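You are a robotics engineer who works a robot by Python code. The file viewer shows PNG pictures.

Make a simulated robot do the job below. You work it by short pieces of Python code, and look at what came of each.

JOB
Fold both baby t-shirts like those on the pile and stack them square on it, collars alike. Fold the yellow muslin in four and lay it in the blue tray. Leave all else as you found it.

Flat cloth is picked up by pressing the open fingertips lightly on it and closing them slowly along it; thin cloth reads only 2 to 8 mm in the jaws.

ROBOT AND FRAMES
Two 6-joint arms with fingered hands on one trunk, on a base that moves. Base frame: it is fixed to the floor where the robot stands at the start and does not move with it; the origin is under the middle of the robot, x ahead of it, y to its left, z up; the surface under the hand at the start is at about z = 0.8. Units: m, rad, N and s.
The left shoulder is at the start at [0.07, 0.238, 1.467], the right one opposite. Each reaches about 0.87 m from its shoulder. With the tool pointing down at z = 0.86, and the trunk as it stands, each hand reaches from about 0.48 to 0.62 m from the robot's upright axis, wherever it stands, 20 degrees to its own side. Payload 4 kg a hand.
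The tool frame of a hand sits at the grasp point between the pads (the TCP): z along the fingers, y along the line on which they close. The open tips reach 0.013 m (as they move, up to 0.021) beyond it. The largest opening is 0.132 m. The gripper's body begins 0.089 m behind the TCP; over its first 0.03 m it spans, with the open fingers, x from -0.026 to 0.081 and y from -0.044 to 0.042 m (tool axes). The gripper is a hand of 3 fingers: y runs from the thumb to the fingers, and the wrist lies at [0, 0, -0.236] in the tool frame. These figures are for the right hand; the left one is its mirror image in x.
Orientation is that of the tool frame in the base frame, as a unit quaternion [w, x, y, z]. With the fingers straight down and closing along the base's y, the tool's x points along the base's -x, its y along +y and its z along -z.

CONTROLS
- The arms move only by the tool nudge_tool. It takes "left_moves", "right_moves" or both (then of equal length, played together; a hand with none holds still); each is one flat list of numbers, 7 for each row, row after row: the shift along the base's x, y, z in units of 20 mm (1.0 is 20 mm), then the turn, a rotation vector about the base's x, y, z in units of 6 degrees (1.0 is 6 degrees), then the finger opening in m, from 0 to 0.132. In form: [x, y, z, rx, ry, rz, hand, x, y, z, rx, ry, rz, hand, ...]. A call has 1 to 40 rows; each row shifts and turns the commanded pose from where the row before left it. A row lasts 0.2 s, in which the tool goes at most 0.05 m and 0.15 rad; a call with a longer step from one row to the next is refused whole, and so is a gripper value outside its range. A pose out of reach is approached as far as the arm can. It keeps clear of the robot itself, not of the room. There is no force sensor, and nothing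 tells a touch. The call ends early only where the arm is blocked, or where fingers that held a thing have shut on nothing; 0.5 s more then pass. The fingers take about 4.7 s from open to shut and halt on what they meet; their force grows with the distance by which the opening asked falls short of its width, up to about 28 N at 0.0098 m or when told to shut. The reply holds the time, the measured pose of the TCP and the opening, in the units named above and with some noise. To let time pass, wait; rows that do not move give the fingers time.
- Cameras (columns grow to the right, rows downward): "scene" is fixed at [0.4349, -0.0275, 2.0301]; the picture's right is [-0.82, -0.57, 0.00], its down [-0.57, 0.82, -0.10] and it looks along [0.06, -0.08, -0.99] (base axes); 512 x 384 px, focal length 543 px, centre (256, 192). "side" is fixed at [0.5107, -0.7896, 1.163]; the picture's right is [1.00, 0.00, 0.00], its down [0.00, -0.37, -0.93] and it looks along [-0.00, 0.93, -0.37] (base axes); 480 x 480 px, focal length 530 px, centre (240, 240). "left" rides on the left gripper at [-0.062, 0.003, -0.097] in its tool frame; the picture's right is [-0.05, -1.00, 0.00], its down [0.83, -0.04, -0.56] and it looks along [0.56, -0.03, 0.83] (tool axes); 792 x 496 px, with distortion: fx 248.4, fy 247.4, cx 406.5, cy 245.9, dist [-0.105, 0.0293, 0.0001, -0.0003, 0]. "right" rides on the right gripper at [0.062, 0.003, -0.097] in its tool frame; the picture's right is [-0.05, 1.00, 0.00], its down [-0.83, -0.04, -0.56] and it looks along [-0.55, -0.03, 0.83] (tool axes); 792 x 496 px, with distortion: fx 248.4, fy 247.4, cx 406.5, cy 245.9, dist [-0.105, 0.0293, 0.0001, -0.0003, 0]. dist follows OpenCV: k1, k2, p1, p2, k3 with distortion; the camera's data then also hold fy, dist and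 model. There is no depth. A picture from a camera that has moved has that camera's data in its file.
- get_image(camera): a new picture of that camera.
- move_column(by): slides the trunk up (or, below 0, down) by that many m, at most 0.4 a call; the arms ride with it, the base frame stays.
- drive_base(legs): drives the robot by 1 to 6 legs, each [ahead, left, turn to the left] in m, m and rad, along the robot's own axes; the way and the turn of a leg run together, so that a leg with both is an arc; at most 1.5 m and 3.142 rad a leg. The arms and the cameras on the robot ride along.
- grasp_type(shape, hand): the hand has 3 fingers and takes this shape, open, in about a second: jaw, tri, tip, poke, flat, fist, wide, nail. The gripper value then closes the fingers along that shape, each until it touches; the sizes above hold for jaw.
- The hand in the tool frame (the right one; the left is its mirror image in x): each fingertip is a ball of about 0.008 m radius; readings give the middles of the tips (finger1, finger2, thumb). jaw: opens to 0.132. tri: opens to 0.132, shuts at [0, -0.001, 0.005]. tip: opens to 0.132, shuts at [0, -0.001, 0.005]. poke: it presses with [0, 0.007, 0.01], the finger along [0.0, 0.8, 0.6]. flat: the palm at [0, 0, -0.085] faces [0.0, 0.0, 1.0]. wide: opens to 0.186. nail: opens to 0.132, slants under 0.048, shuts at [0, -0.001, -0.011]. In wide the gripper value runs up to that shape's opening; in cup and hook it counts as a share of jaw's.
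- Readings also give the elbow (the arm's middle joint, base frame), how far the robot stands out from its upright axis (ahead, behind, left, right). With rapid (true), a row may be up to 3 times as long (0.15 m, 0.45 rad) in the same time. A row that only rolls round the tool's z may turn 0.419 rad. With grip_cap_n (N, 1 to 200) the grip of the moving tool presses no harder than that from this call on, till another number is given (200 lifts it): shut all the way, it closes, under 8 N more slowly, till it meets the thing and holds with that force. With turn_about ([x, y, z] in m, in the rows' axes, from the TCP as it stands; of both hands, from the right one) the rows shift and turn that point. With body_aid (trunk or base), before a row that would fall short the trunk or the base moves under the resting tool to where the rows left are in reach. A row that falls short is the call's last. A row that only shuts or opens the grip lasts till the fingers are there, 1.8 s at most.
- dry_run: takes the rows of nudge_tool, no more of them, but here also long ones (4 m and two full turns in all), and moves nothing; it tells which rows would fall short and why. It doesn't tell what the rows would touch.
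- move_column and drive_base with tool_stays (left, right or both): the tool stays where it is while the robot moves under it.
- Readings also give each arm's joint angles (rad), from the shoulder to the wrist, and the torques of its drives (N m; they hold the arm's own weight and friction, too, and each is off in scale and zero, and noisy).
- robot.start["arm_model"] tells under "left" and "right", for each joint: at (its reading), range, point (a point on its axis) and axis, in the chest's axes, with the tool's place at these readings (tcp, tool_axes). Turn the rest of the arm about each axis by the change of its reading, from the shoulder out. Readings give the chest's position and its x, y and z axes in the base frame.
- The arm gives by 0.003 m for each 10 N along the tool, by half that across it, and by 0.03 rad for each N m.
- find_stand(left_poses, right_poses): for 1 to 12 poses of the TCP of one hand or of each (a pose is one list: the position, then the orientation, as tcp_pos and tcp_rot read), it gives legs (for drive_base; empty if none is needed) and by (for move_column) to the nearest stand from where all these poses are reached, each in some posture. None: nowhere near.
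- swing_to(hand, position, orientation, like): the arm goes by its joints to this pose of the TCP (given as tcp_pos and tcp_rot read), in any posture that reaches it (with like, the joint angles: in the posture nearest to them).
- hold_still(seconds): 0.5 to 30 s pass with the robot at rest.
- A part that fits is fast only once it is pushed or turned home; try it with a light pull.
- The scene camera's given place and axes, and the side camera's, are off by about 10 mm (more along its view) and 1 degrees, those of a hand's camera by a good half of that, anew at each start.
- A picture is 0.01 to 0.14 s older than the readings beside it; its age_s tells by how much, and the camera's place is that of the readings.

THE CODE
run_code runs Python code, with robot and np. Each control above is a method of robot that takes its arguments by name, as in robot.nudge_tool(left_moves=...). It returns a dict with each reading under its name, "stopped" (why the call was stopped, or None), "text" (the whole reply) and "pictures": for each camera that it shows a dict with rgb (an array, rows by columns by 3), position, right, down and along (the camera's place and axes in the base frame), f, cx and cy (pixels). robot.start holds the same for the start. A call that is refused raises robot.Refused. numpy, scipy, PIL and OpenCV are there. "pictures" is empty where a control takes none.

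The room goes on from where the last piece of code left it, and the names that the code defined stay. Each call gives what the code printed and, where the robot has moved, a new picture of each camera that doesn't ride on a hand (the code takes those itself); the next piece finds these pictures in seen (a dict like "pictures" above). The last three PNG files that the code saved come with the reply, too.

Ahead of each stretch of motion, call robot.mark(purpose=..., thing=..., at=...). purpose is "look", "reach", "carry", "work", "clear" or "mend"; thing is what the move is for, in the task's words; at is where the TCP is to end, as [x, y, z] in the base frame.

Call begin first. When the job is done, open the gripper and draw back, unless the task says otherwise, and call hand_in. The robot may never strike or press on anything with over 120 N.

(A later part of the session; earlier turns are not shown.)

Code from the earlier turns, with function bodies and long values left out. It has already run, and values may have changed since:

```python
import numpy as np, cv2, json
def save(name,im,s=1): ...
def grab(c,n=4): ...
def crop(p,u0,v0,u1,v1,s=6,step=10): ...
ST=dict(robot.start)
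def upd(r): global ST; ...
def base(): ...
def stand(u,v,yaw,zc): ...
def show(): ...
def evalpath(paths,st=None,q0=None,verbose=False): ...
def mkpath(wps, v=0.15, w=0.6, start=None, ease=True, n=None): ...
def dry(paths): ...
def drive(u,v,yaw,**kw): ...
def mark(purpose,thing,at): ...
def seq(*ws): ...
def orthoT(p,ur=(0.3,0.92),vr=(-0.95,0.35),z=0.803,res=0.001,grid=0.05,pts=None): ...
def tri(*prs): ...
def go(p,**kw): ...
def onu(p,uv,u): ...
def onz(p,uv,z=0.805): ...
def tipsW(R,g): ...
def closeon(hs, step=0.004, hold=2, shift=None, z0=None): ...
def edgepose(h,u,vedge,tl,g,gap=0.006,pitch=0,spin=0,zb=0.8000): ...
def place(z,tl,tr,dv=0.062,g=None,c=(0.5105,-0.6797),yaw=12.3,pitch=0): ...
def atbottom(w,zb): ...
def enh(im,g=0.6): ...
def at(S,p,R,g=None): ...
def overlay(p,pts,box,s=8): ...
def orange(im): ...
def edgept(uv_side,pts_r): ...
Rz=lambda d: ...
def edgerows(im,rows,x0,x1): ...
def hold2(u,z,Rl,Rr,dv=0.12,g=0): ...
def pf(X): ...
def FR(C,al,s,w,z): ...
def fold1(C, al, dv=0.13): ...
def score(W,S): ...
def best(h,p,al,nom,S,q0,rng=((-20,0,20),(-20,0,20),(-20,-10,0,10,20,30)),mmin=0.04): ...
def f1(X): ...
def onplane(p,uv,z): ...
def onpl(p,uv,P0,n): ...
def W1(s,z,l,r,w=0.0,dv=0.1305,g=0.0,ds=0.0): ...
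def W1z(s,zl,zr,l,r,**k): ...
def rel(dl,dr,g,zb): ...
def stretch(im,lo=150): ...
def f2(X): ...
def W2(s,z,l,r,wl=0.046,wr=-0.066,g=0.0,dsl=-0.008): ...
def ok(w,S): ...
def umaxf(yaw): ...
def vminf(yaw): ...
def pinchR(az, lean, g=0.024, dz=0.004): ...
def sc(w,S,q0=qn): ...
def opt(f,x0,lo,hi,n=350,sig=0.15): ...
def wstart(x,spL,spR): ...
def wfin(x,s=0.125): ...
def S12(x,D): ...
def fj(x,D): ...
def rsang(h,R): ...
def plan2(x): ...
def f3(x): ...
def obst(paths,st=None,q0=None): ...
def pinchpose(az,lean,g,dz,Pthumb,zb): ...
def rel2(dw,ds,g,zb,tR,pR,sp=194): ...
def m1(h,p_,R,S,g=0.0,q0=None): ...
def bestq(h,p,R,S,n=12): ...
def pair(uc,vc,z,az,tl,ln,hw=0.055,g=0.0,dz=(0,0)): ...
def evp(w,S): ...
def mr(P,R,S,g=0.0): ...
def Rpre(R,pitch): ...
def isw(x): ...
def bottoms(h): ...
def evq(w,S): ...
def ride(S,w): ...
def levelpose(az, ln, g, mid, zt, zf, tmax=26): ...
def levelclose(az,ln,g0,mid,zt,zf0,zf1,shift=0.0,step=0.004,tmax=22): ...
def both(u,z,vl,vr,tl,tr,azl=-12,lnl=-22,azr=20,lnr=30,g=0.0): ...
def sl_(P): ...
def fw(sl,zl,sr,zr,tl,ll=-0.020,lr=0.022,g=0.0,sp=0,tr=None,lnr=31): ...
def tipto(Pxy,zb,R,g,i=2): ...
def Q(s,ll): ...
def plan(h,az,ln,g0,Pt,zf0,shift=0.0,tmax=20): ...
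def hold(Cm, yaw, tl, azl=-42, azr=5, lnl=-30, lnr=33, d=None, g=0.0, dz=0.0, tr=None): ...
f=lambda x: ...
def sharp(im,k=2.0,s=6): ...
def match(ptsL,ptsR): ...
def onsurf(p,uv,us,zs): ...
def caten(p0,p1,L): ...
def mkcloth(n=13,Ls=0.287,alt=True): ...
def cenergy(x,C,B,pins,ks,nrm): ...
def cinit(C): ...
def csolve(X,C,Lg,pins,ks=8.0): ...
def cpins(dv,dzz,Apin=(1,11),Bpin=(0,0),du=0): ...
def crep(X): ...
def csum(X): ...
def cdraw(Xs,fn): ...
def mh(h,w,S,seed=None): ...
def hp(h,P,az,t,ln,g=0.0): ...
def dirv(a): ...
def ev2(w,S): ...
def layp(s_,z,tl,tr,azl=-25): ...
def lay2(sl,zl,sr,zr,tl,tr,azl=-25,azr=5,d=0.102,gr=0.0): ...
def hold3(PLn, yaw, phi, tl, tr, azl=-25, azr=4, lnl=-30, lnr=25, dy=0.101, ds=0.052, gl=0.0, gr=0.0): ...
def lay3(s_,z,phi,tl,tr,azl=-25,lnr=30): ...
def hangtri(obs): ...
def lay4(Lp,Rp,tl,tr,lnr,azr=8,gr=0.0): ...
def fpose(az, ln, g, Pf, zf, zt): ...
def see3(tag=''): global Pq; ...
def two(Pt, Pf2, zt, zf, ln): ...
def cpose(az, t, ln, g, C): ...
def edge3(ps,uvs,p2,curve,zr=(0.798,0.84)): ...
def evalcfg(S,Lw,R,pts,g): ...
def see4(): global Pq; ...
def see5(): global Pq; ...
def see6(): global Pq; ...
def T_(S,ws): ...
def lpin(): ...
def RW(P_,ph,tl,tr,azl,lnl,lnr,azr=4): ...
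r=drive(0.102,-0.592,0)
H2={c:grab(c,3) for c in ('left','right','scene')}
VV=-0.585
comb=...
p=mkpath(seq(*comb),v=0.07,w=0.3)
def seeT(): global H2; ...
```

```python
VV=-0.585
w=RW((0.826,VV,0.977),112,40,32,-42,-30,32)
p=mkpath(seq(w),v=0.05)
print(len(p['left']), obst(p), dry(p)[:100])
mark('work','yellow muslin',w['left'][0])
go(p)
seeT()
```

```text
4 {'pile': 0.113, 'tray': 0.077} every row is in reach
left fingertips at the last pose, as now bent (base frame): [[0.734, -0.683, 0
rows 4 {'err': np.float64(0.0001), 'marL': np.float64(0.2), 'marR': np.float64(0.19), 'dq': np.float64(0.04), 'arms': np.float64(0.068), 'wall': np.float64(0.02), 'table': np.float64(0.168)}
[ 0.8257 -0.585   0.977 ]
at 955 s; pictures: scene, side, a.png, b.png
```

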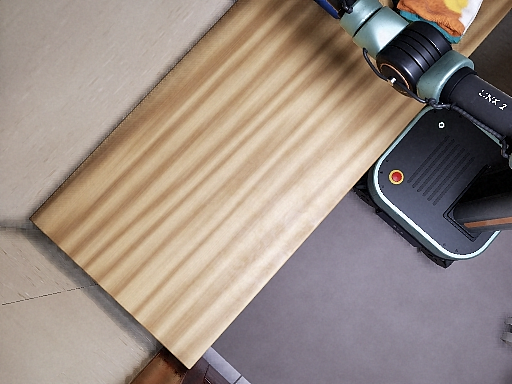

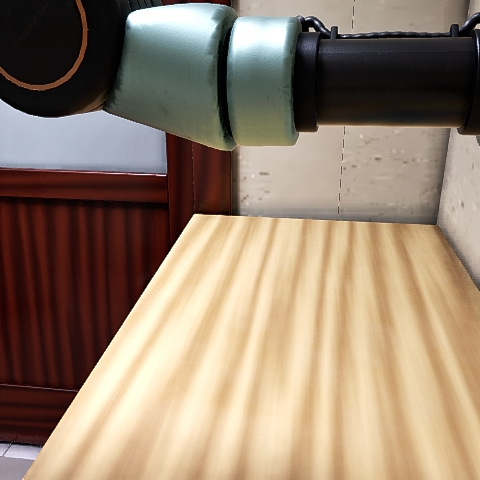

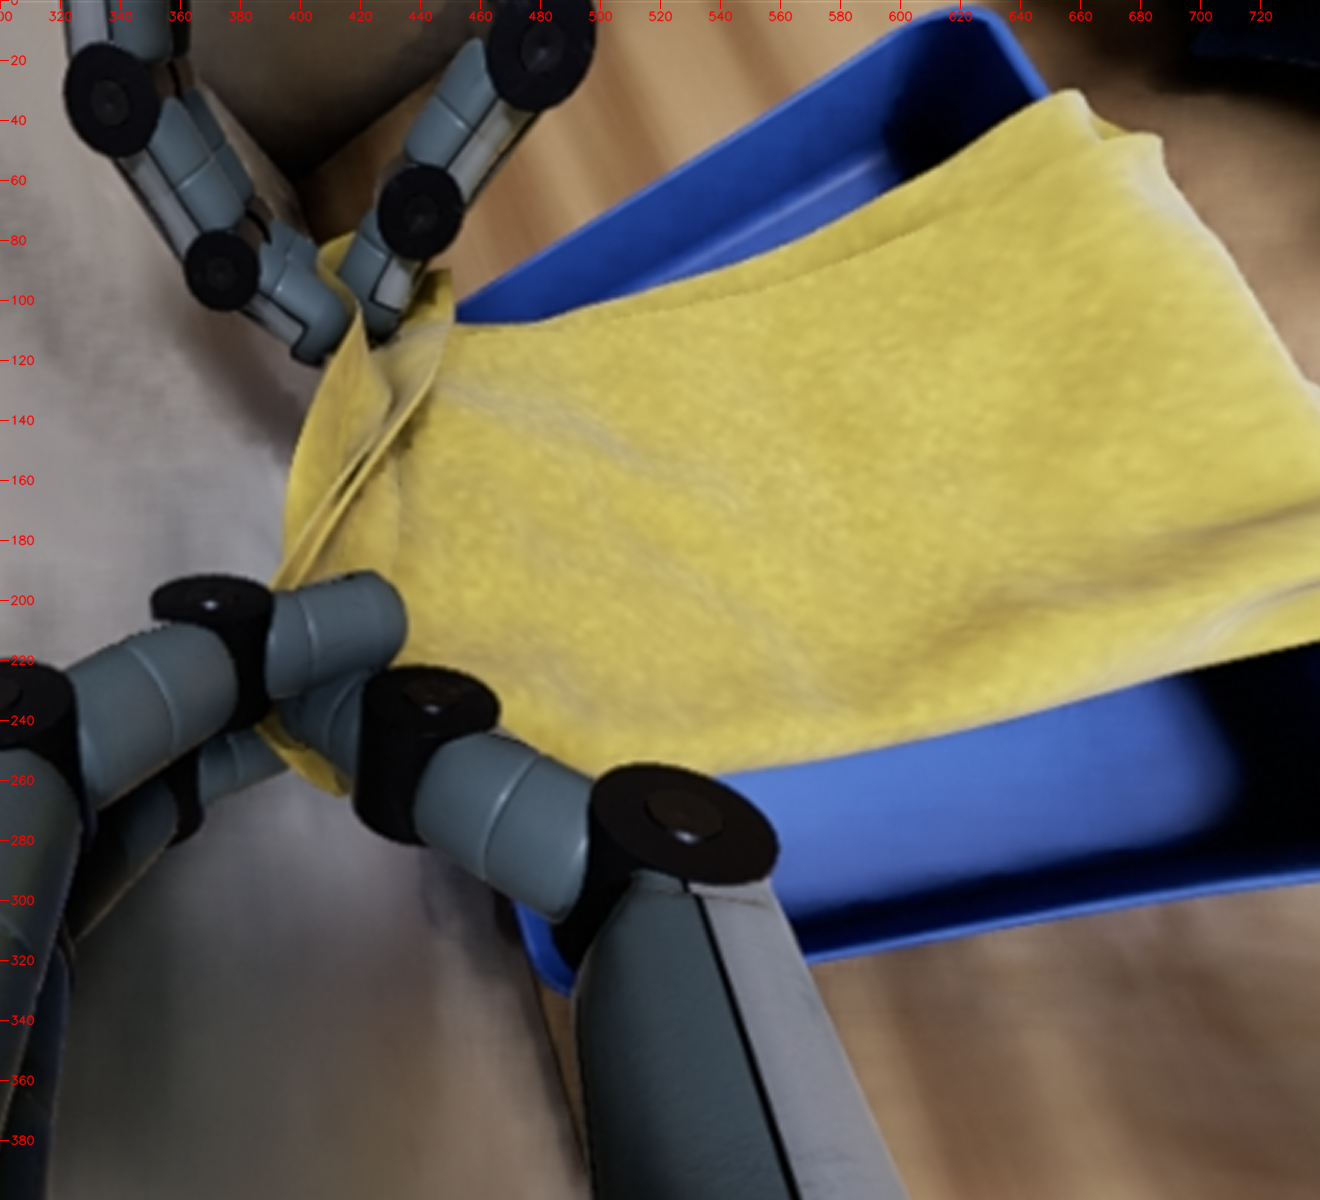

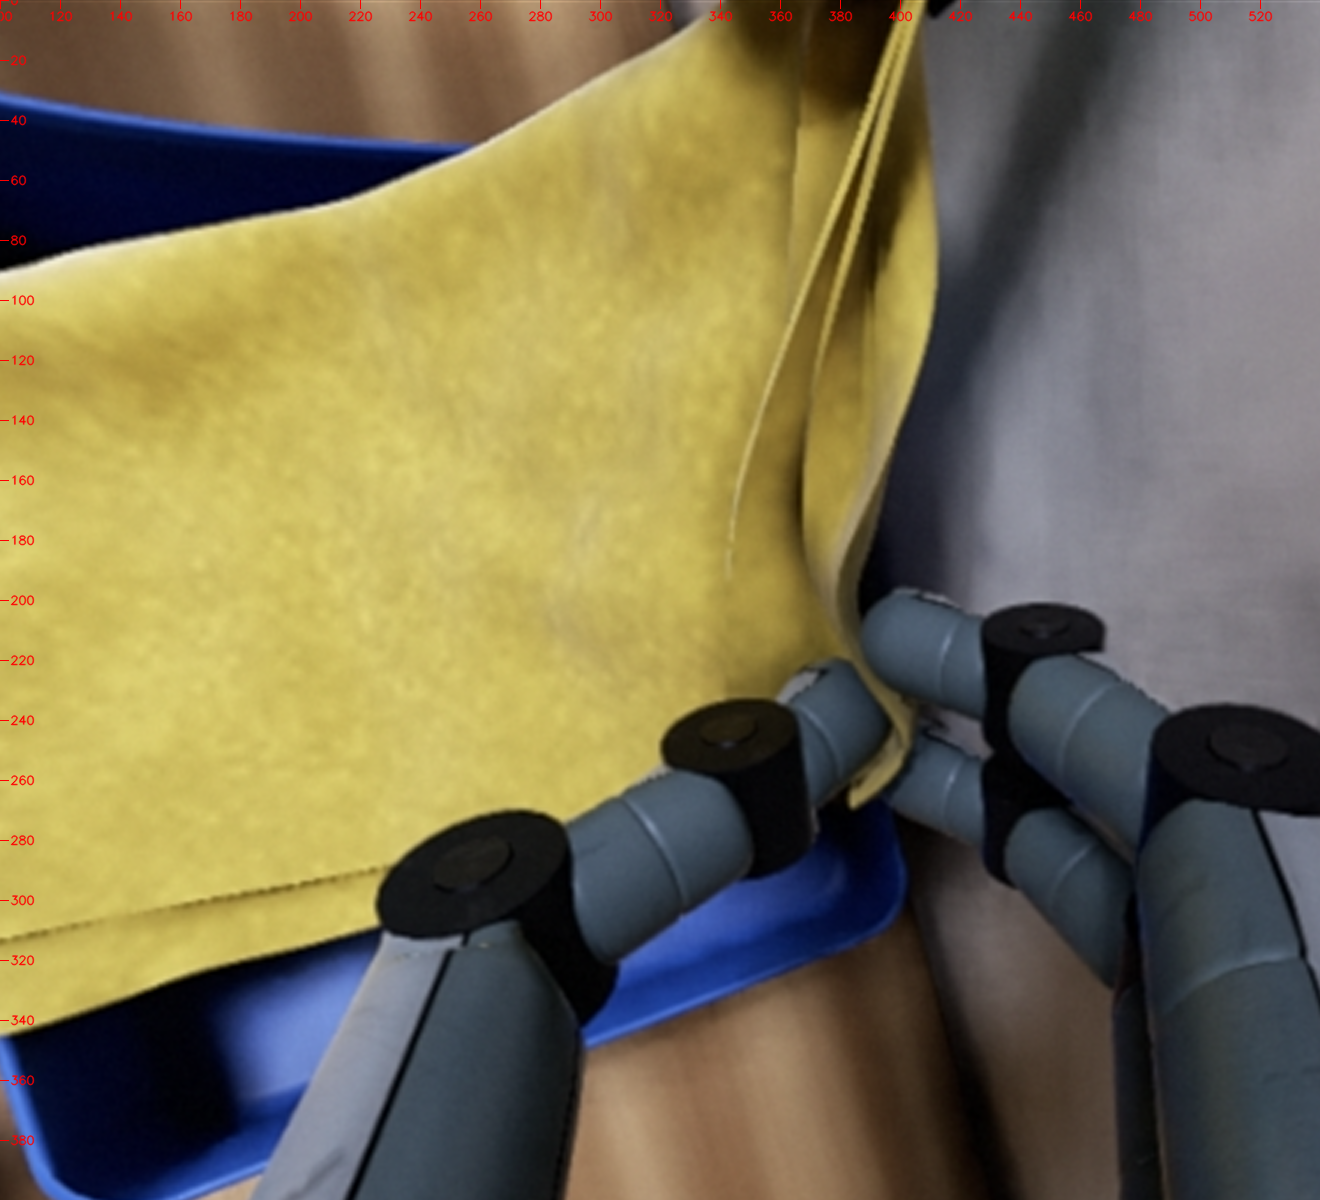

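```python
save('a.png',crop(H2['left'],432,0,792,330,3,20)); save('b.png',crop(H2['right'],0,0,400,420,3,20))
```

```text
at 955 s; pictures: a.png, b.png
```

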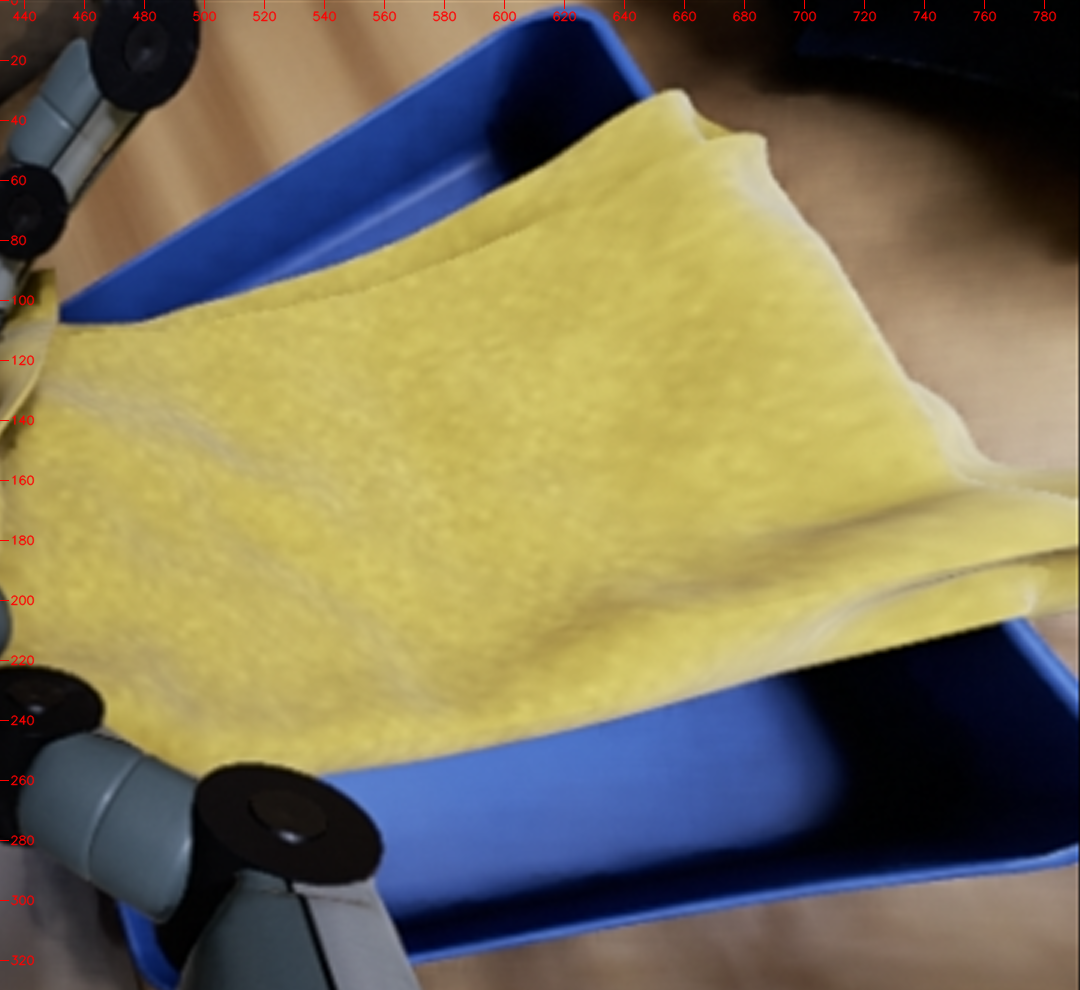

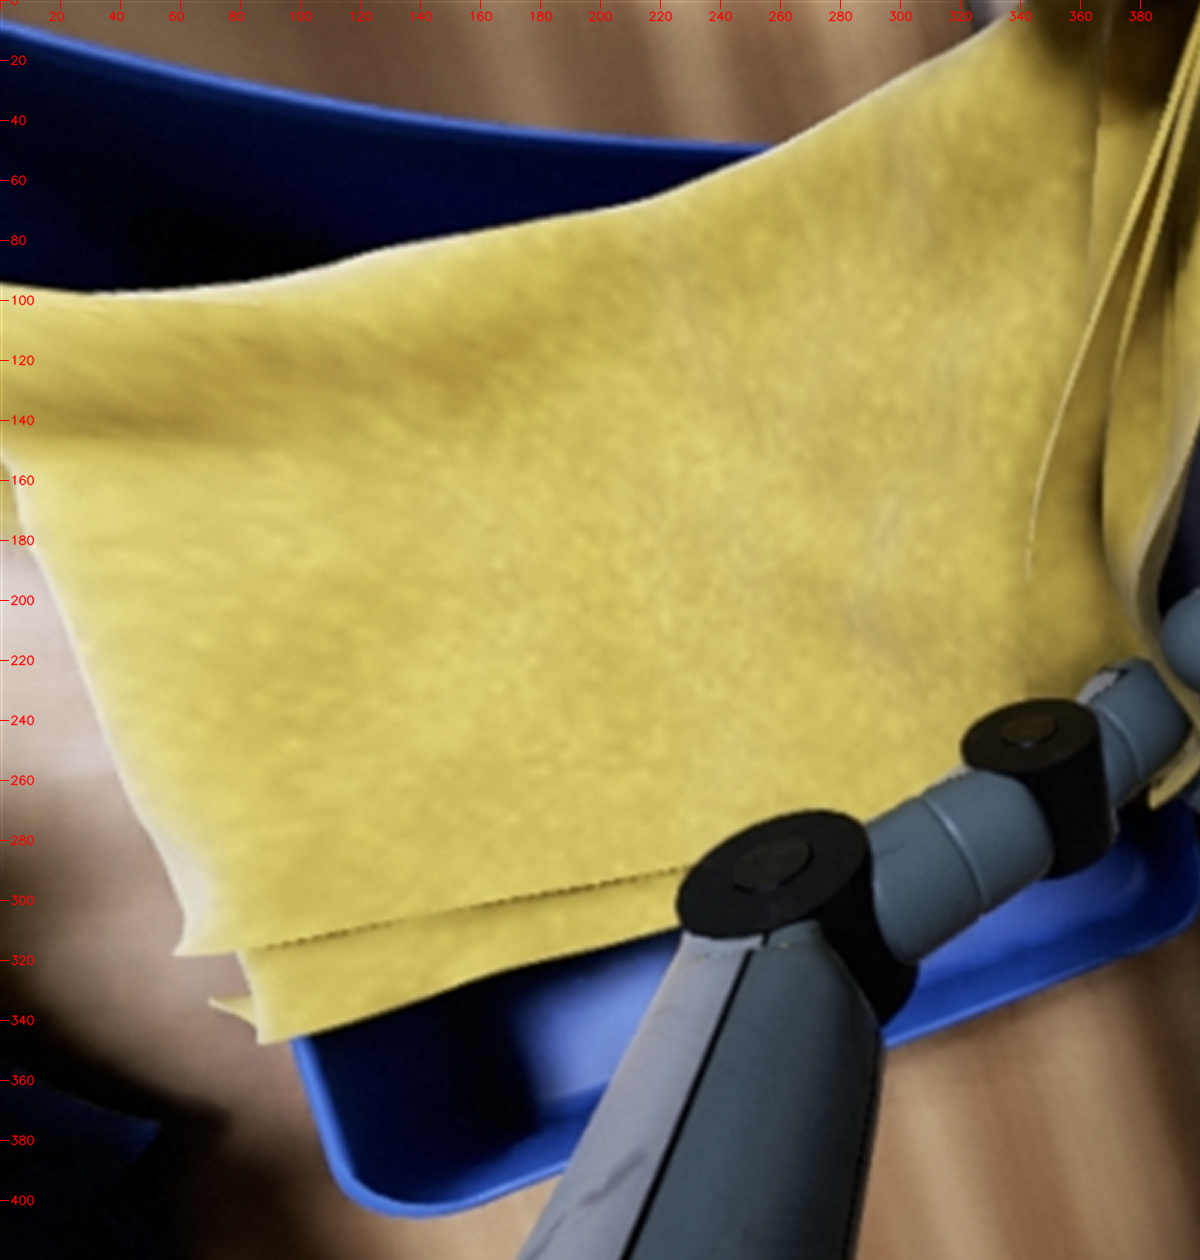

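```python
L_,R_=H2['left'],H2['right']
print('A tip',tri((L_,(677,45)),(R_,(69,333))))
print('A bend',tri((L_,(657,30)),(R_,(86,348))))
print('B bend',tri((L_,(686,45)),(R_,(58,318))))
print('rim x right',onz(R_,(98,345),0.85),onz(L_,(650,33),0.85),'left',onz(L_,(768,206),0.85))
for z in (0.85,0.84,0.83,0.82,0.81): print(z,onz(R_,(69,333),z),onz(R_,(58,318),z))
```

```text
A tip (array([ 0.634 , -0.6895,  0.8366]), array([0.0008, 0.0008]))
A bend (array([ 0.6456, -0.7004,  0.8506]), array([0.0003, 0.0003]))
B bend (array([ 0.638 , -0.6796,  0.8472]), array([0.0001, 0.0001]))
rim x right [ 0.6492 -0.7008  0.85  ] [ 0.6489 -0.7015  0.85  ] left [ 0.6511 -0.5576  0.85  ]
0.85 [ 0.6414 -0.6895  0.85  ] [ 0.6399 -0.6797  0.85  ]
0.84 [ 0.6351 -0.6896  0.84  ] [ 0.6335 -0.6794  0.84  ]
0.83 [ 0.6288 -0.6897  0.83  ] [ 0.6272 -0.679   0.83  ]
0.82 [ 0.6226 -0.6898  0.82  ] [ 0.6208 -0.6786  0.82  ]
0.81 [ 0.6163 -0.6899  0.81  ] [ 0.6145 -0.6783  0.81  ]
at 955 s; pictures: none, as the robot has not moved
```

```python
w=RW((0.828,VV,1.005),112,40,32,-42,-30,32)
p=mkpath(seq(w),v=0.04)
print(len(p['left']), obst(p), evalpath(p)[0] if False else '')
mark('work','yellow muslin',w['left'][0])
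go(p)
def seeW():
    global H2
    H2={c:grab(c,4) for c in ('left','right')}
    save('a.png',crop(H2['left'],372,0,792,350,3,20)); save('b.png',crop(H2['right'],0,0,440,420,3,20)); print(np.round(lpin(),4))
seeW()
```

```text
5 {'pile': 0.114, 'tray': 0.083} 
rows 5 {'err': np.float64(0.0001), 'marL': np.float64(0.21), 'marR': np.float64(0.19), 'dq': np.float64(0.02), 'arms': np.float64(0.069), 'wall': np.float64(0.02), 'table': np.float64(0.176)}
[ 0.8268 -0.5848  1.0055]
at 957 s; pictures: scene, side, a.png, b.png
```

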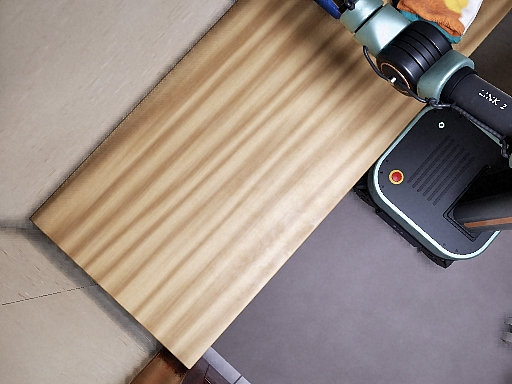

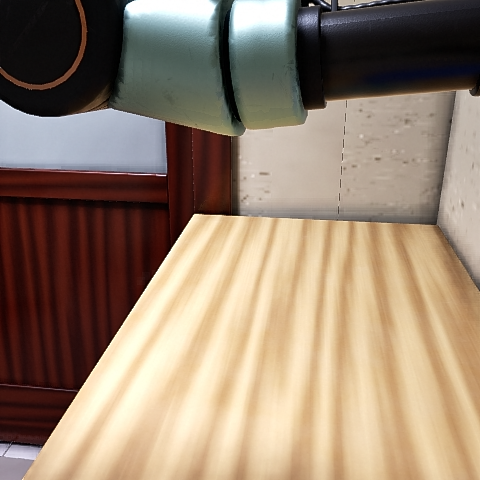

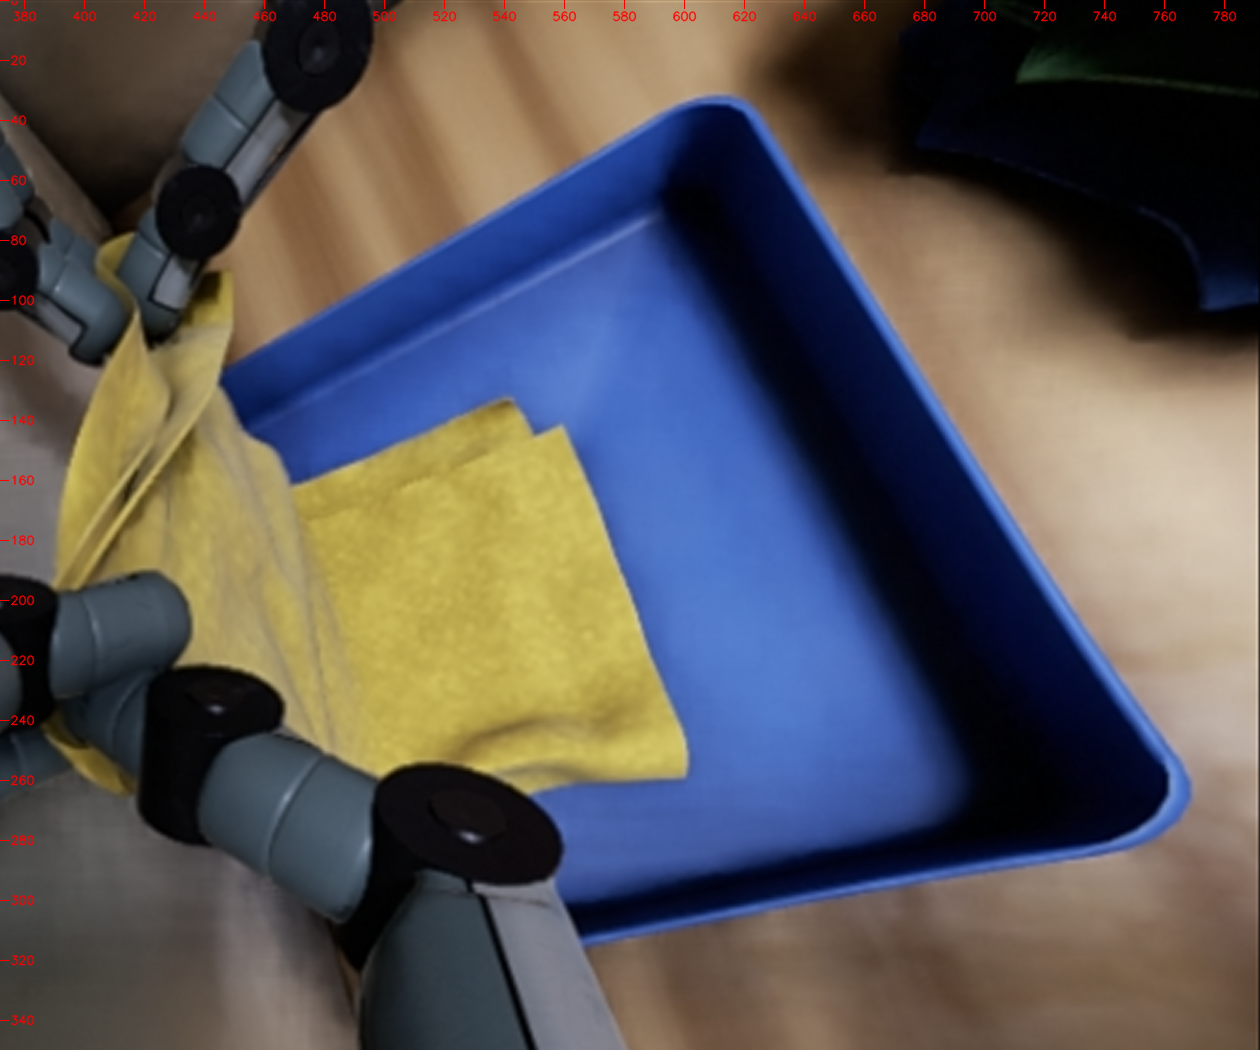

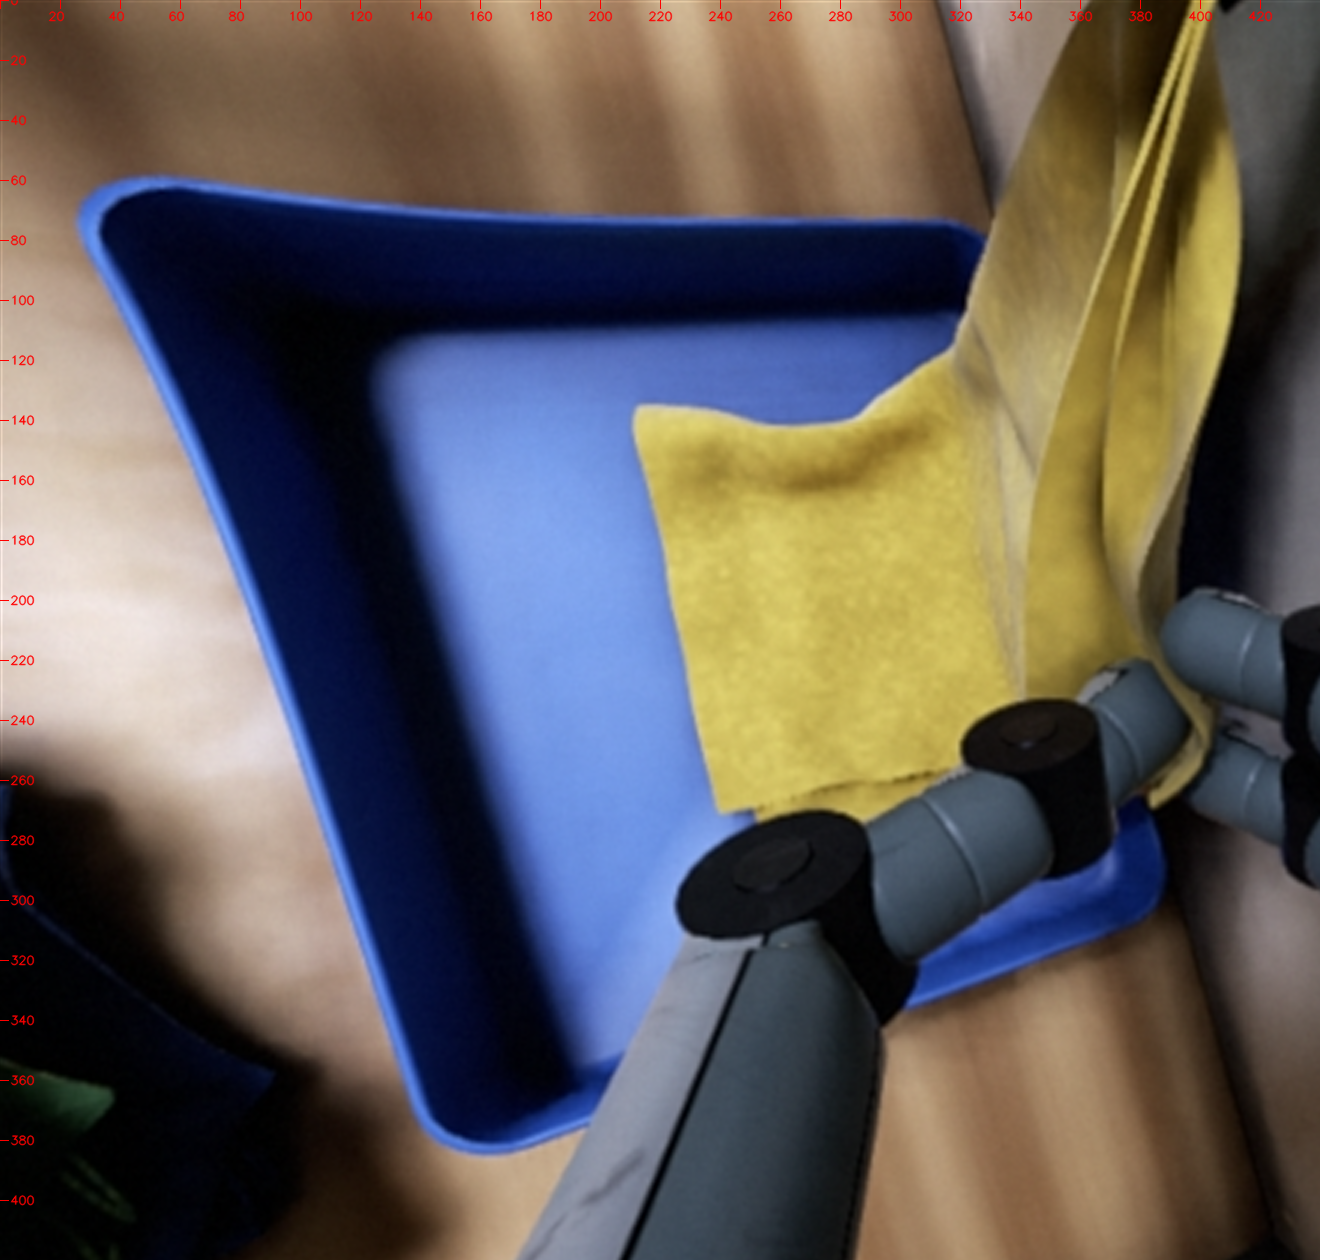

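```python
L_,R_=H2['left'],H2['right']
print('B corner',tri((L_,(560,142)),(R_,(240,271))))
print('crease end',tri((L_,(601,258)),(R_,(212,137))))
print('A corner',onz(L_,(542,133),0.805))
print('rim corners',onz(L_,(618,32),0.85),onz(L_,(768,270),0.85))
for c,n in ((L_,'a.png'),(R_,'b.png')):
    save(n,orthoT(c,(0.62,0.88),(-0.78,-0.48),0.806,0.0003,0.02))
```

```text
B corner (array([ 0.7203, -0.679 ,  0.8151]), array([0.0002, 0.0002]))
crease end (array([ 0.7281, -0.5515,  0.8158]), array([0.0007, 0.0007]))
A corner [ 0.7305 -0.703   0.805 ]
rim corners [ 0.6493 -0.7373  0.85  ] [ 0.6527 -0.5178  0.85  ]
at 957 s; pictures: a.png, b.png
```

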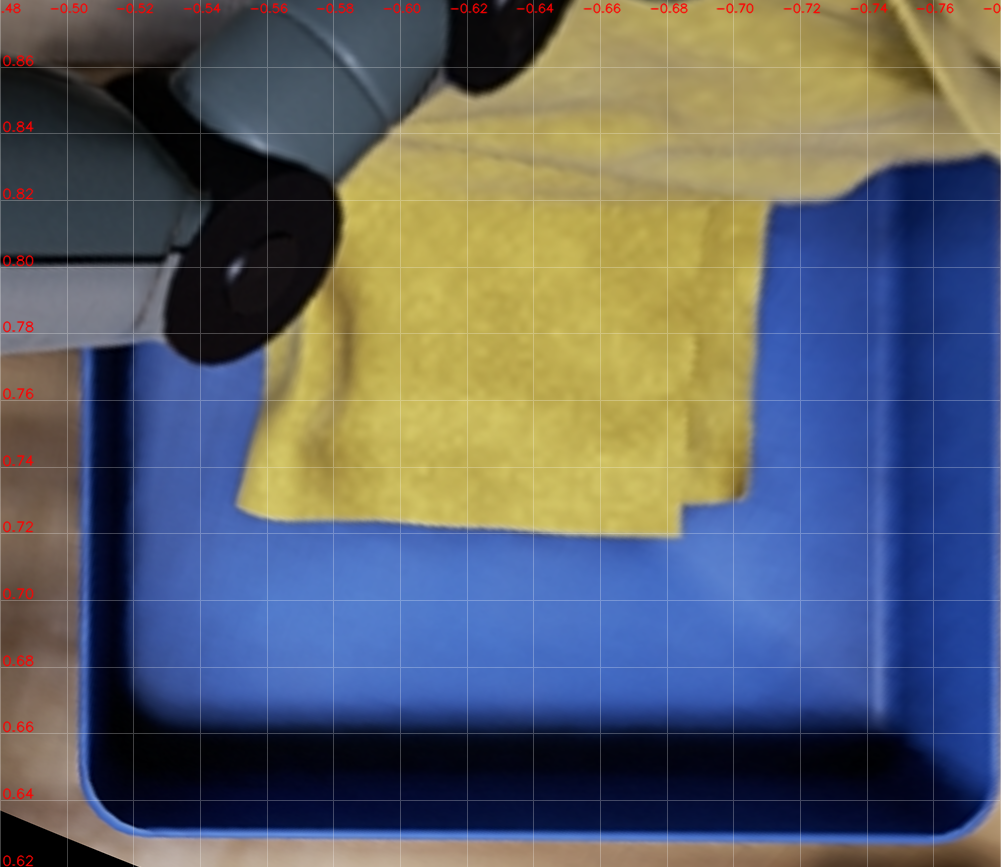

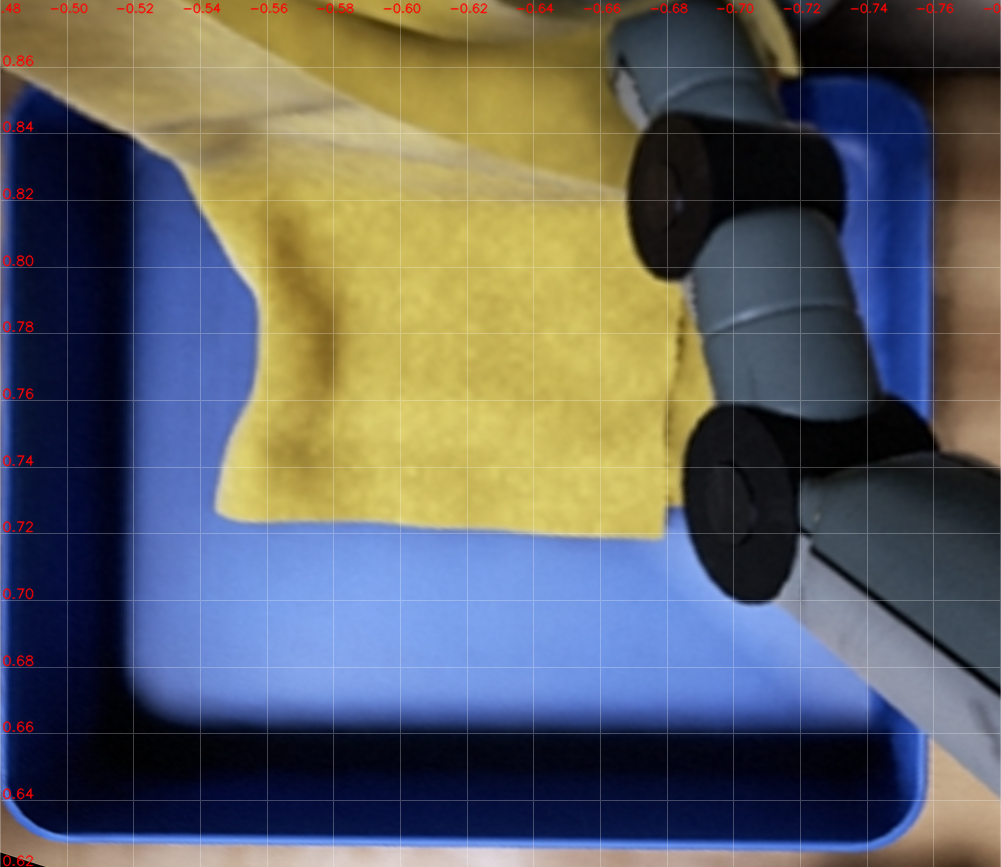

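```python
L_=grab('left',8); R_=grab('right',8)
save('a.png',crop(L_,500,115,620,275,8,10)); save('b.png',crop(R_,195,120,335,290,8,10))
```

```text
at 957 s; pictures: a.png, b.png
```

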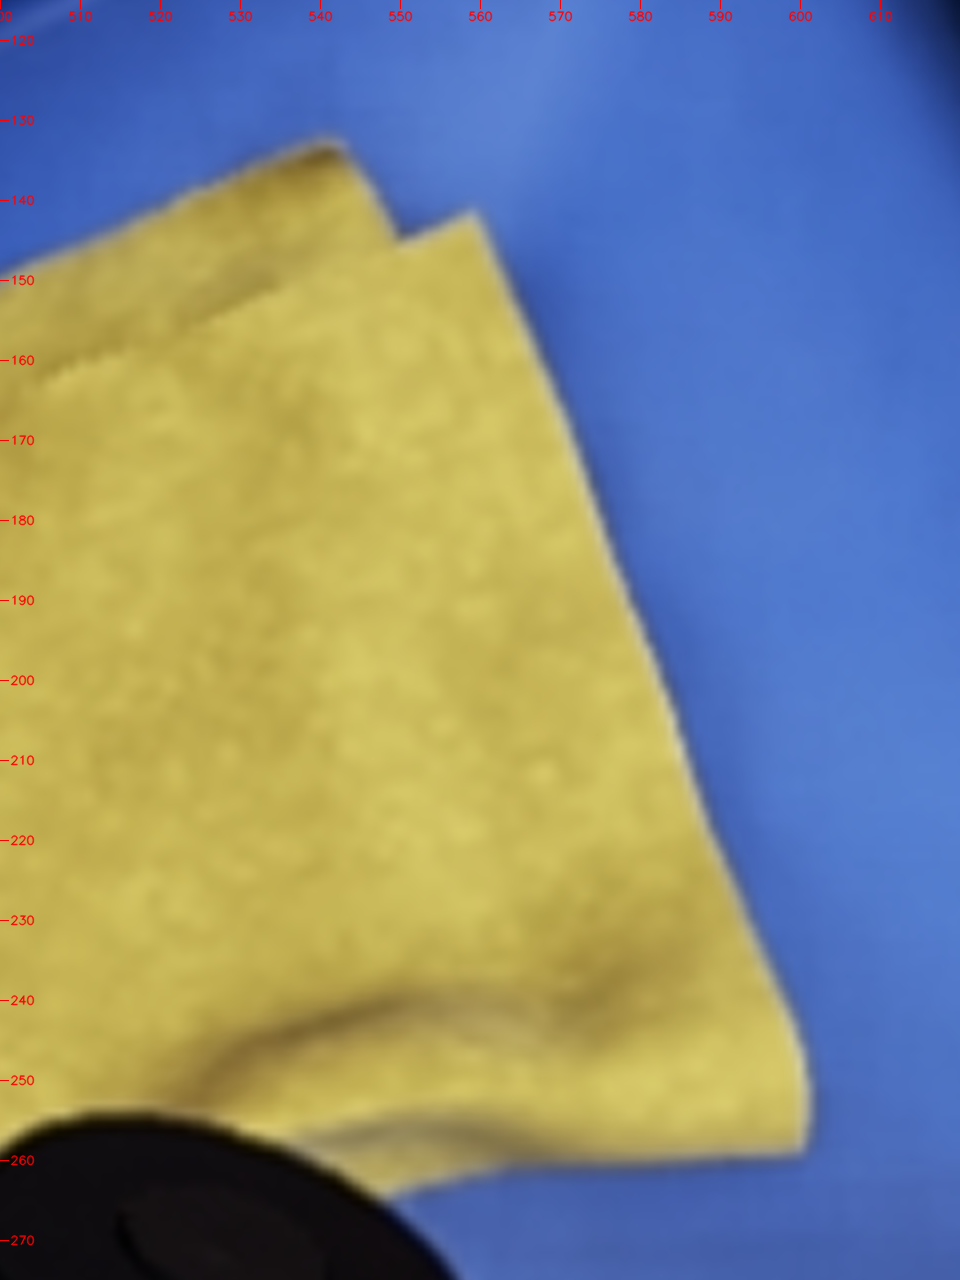

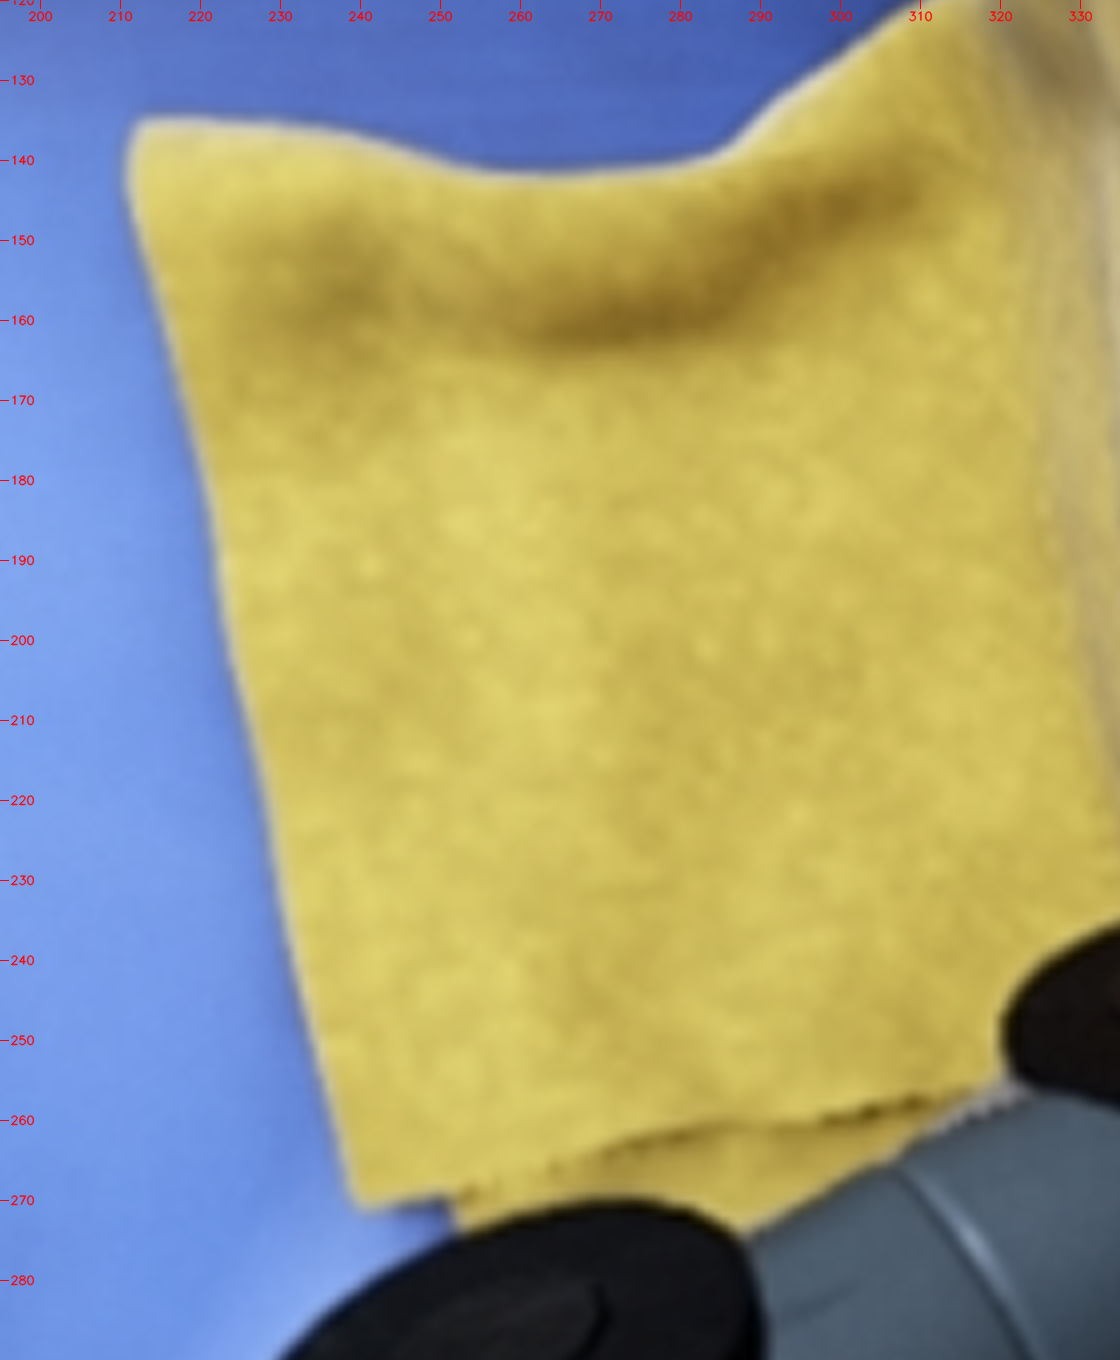

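```python
St=base(); qc={h:np.array(ST[h+'_joint angles']) for h in('left','right')}
for P_,ph in (((0.78,VV,1.05),100),((0.735,VV,1.092),92),((0.668,VV,1.095),90)):
    for tl,tr in ((36,28),(30,22),(24,18),(18,14),(10,10)):
        print(P_,tl,tr,ev2(RW(P_,ph,tl,tr,-40,-30,31),St))
```

```text
(0.78, -0.585, 1.05) 36 28 (0.16, 0.18, 0.0001, 0.069, 0.02, 0.211)
(0.78, -0.585, 1.05) 30 22 (0.16, 0.22, 0.0002, 0.069, 0.02, 0.228)
(0.78, -0.585, 1.05) 24 18 (0.17, 0.24, 0.0, 0.068, 0.02, 0.241)
(0.78, -0.585, 1.05) 18 14 (0.17, 0.26, 0.0, 0.068, 0.02, 0.254)
(0.78, -0.585, 1.05) 10 10 (-0.25, 0.27, 0.0245, 0.074, 0.02, 0.255)
(0.735, -0.585, 1.092) 36 28 (0.11, 0.15, 0.0, 0.069, 0.02, 0.201)
(0.735, -0.585, 1.092) 30 22 (0.12, 0.19, 0.0002, 0.069, 0.02, 0.216)
(0.735, -0.585, 1.092) 24 18 (0.09, 0.18, 0.0001, 0.069, 0.02, 0.227)
(0.735, -0.585, 1.092) 18 14 (0.05, 0.13, 0.0001, 0.068, 0.02, 0.239)
(0.735, -0.585, 1.092) 10 10 (0.03, 0.1, 0.0001, 0.068, 0.02, 0.251)
(0.668, -0.585, 1.095) 36 28 (-0.0, 0.06, 0.0001, 0.07, 0.02, 0.175)
(0.668, -0.585, 1.095) 30 22 (0.0, 0.1, 0.005, 0.068, 0.02, 0.186)
(0.668, -0.585, 1.095) 24 18 (0.0, 0.05, 0.032, 0.065, 0.02, 0.194)
(0.668, -0.585, 1.095) 18 14 (0.0, 0.0, 0.0556, 0.064, 0.02, 0.203)
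(0.668, -0.585, 1.095) 10 10 (0.0, 0.0, 0.0803, 0.057, 0.02, 0.212)
at 957 s; pictures: none, as the robot has not moved
```

```python
import itertools
res=[]
for tl,azl,lnl in itertools.product((28,34,40),(-30,-38,-46),(-22,-26,-30,-34)):
    w=RW((0.668,VV,1.093),90,tl,26,azl,lnl,30)
    r=ev2(w,St); res.append((r[0],tl,azl,lnl,r))
res.sort(reverse=True)
for r in res[:10]: print(r)
for zc in (1.34,1.36,1.38,1.40):
    S_=stand(0.106,-0.593,0,zc)
    print(zc,[ev2(w,S_)[:3] for w in (RW((0.668,VV,1.093),90,30,22,-40,-30,31),RW((0.82,VV,0.96),100,38,30,-41,-30,31),RW((0.738,VV,0.888),42,22,15,-27,-30,25),RW((0.699,VV,0.828),5,18,10,-20,-30,20))])
```

```text
(0.07, 40, -46, -34, (0.07, 0.06, 0.0002, 0.071, 0.02, 0.179))
(0.03, 40, -46, -30, (0.03, 0.06, 0.0002, 0.07, 0.02, 0.179))
(0.03, 34, -38, -34, (0.03, 0.06, 0.0002, 0.069, 0.02, 0.179))
(0.03, 34, -46, -34, (0.03, 0.06, 0.0002, 0.07, 0.02, 0.179))
(0.02, 34, -46, -30, (0.02, 0.06, 0.0002, 0.07, 0.02, 0.179))
(-0.0, 40, -38, -34, (-0.0, 0.06, 0.0002, 0.07, 0.02, 0.179))
(0.0, 34, -46, -26, (0.0, 0.06, 0.0002, 0.069, 0.02, 0.179))
(0.0, 28, -38, -30, (0.0, 0.06, 0.0099, 0.067, 0.02, 0.179))
(0.0, 28, -38, -34, (0.0, 0.06, 0.0024, 0.069, 0.02, 0.179))
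(0.0, 28, -46, -26, (0.0, 0.06, 0.0276, 0.066, 0.02, 0.179))
1.34 [(0.0, 0.09, 0.0001), (0.15, 0.2, 0.0002), (0.08, 0.19, 0.0001), (0.02, 0.15, 0.0001)]
1.36 [(-0.01, 0.08, 0.0), (-0.06, 0.2, 0.0001), (0.09, 0.2, 0.0002), (0.03, 0.16, 0.0)]
1.38 [(-0.01, 0.08, 0.0), (-0.05, 0.2, 0.0082), (0.1, 0.21, 0.0), (0.05, 0.18, 0.0)]
1.4 [(-0.02, 0.07, 0.0), (-0.32, 0.21, 0.0194), (0.12, 0.19, 0.0001), (0.07, 0.04, 0.0002)]
at 957 s; pictures: none, as the robot has not moved
```

```python
for P_ in ((0.668,-0.585,1.093),(0.668,-0.572,1.093),(0.68,-0.575,1.088)):
    for tl,azl,lnl,tr,lnr in ((32,-42,-32,24,32),(36,-46,-36,26,36),(30,-46,-38,24,38)):
        w=RW(P_,90,tl,tr,azl,lnl,lnr); r,q=evalpath({h:[w[h]] for h in w},St,qc); print(P_,tl,azl,lnl,{k:float(v) for k,v in r.items()},np.round(q['left'],2),np.round(q['right'],2))
print([j['range'] for j in robot.start['arm_model']['left']['joints']] if 'joints' in robot.start['arm_model']['left'] else robot.start['arm_model']['left'].keys())
```

```text
(0.668, -0.585, 1.093) 32 -42 -32 {'err': 0.0001, 'marL': 0.02, 'marR': 0.11, 'dq': 0.0, 'arms': 0.07, 'wall': 0.02, 'table': 0.181} [ 0.63 -0.21  0.    1.65  0.63 -1.99 -0.11] [ 0.43 -0.08  0.    1.92  0.48 -1.86  0.32]
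(0.668, -0.585, 1.093) 36 -46 -36 {'err': 0.0001, 'marL': 0.07, 'marR': 0.14, 'dq': 0.0, 'arms': 0.072, 'wall': 0.02, 'table': 0.174} [ 0.62 -0.16  0.    1.62  0.77 -1.94 -0.1 ] [ 0.39 -0.04  0.    1.94  0.57 -1.79  0.37]
(0.668, -0.585, 1.093) 30 -46 -38 {'err': 0.0008, 'marL': 0.0, 'marR': 0.18, 'dq': 0.0, 'arms': 0.072, 'wall': 0.015, 'table': 0.177} [ 0.7  -0.16  0.    1.51  0.79 -2.01 -0.1 ] [ 0.4  -0.    0.    1.91  0.64 -1.79  0.39]
(0.668, -0.572, 1.093) 32 -42 -32 {'err': 0.0002, 'marL': 0.01, 'marR': 0.05, 'dq': 0.0, 'arms': 0.07, 'wall': 0.02, 'table': 0.182} [ 0.63 -0.18  0.    1.66  0.67 -2.   -0.1 ] [ 0.42 -0.14  0.    1.92  0.42 -1.87  0.3 ]
(0.668, -0.572, 1.093) 36 -46 -36 {'err': 0.0001, 'marL': 0.07, 'marR': 0.08, 'dq': 0.0, 'arms': 0.072, 'wall': 0.02, 'table': 0.175} [ 0.62 -0.12  0.    1.63  0.81 -1.94 -0.1 ] [ 0.39 -0.09  0.    1.94  0.51 -1.79  0.35]
(0.668, -0.572, 1.093) 30 -46 -38 {'err': 0.003, 'marL': 0.0, 'marR': 0.12, 'dq': 0.0, 'arms': 0.072, 'wall': 0.02, 'table': 0.177} [ 0.7  -0.12  0.    1.51  0.82 -2.01 -0.1 ] [ 0.4  -0.06  0.    1.91  0.59 -1.8   0.38]
(0.68, -0.575, 1.088) 32 -42 -32 {'err': 0.0001, 'marL': 0.04, 'marR': 0.08, 'dq': 0.0, 'arms': 0.07, 'wall': 0.02, 'table': 0.185} [ 0.65 -0.17  0.    1.6   0.66 -1.96 -0.12] [ 0.44 -0.12  0.    1.87  0.44 -1.84  0.3 ]
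(0.68, -0.575, 1.088) 36 -46 -36 {'err': 0.0, 'marL': 0.09, 'marR': 0.11, 'dq': 0.0, 'arms': 0.072, 'wall': 0.02, 'table': 0.178} [ 0.64 -0.12  0.    1.57  0.8  -1.91 -0.13] [ 0.41 -0.07  0.    1.89  0.53 -1.76  0.34]
(0.68, -0.575, 1.088) 30 -46 -38 {'err': 0.0, 'marL': 0.02, 'marR': 0.15, 'dq': 0.0, 'arms': 0.072, 'wall': 0.02, 'table': 0.18} [ 0.72 -0.13  0.    1.45  0.81 -1.98 -0.13] [ 0.43 -0.04  0.    1.85  0.6  -1.77  0.36]
dict_keys(['at', 'range', 'point', 'axis', 'slides', 'tcp', 'tool_axes'])
at 957 s; pictures: none, as the robot has not moved
```

```python
ws=[RW((0.785,VV,1.046),100,38,29,-43,-31,32),RW((0.742,VV,1.086),92,37,27,-44,-33,33),RW((0.70,VV,1.10),90,37,26,-44,-34,34)]
p=mkpath(seq(*ws),v=0.08)
print(len(p['left']), obst(p))
mark('mend','yellow muslin',ws[-1]['left'][0])
go(p)
robot.hold_still(seconds=0.8)
H2={c:grab(c,4) for c in ('left','right')}
save('a.png',crop(H2['left'],380,60,640,340,4,20)); save('b.png',crop(H2['right'],180,40,440,330,4,20)); print(np.round(lpin(),4))
```

```text
12 {'pile': 0.116, 'tray': 0.113}
rows 12 {'err': np.float64(0.0001), 'marL': np.float64(0.11), 'marR': np.float64(0.16), 'dq': np.float64(0.11), 'arms': np.float64(0.069), 'wall': np.float64(0.02), 'table': np.float64(0.191)}
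[ 0.6992 -0.5846  1.1   ]
at 961 s; pictures: scene, side, a.png, b.png
```

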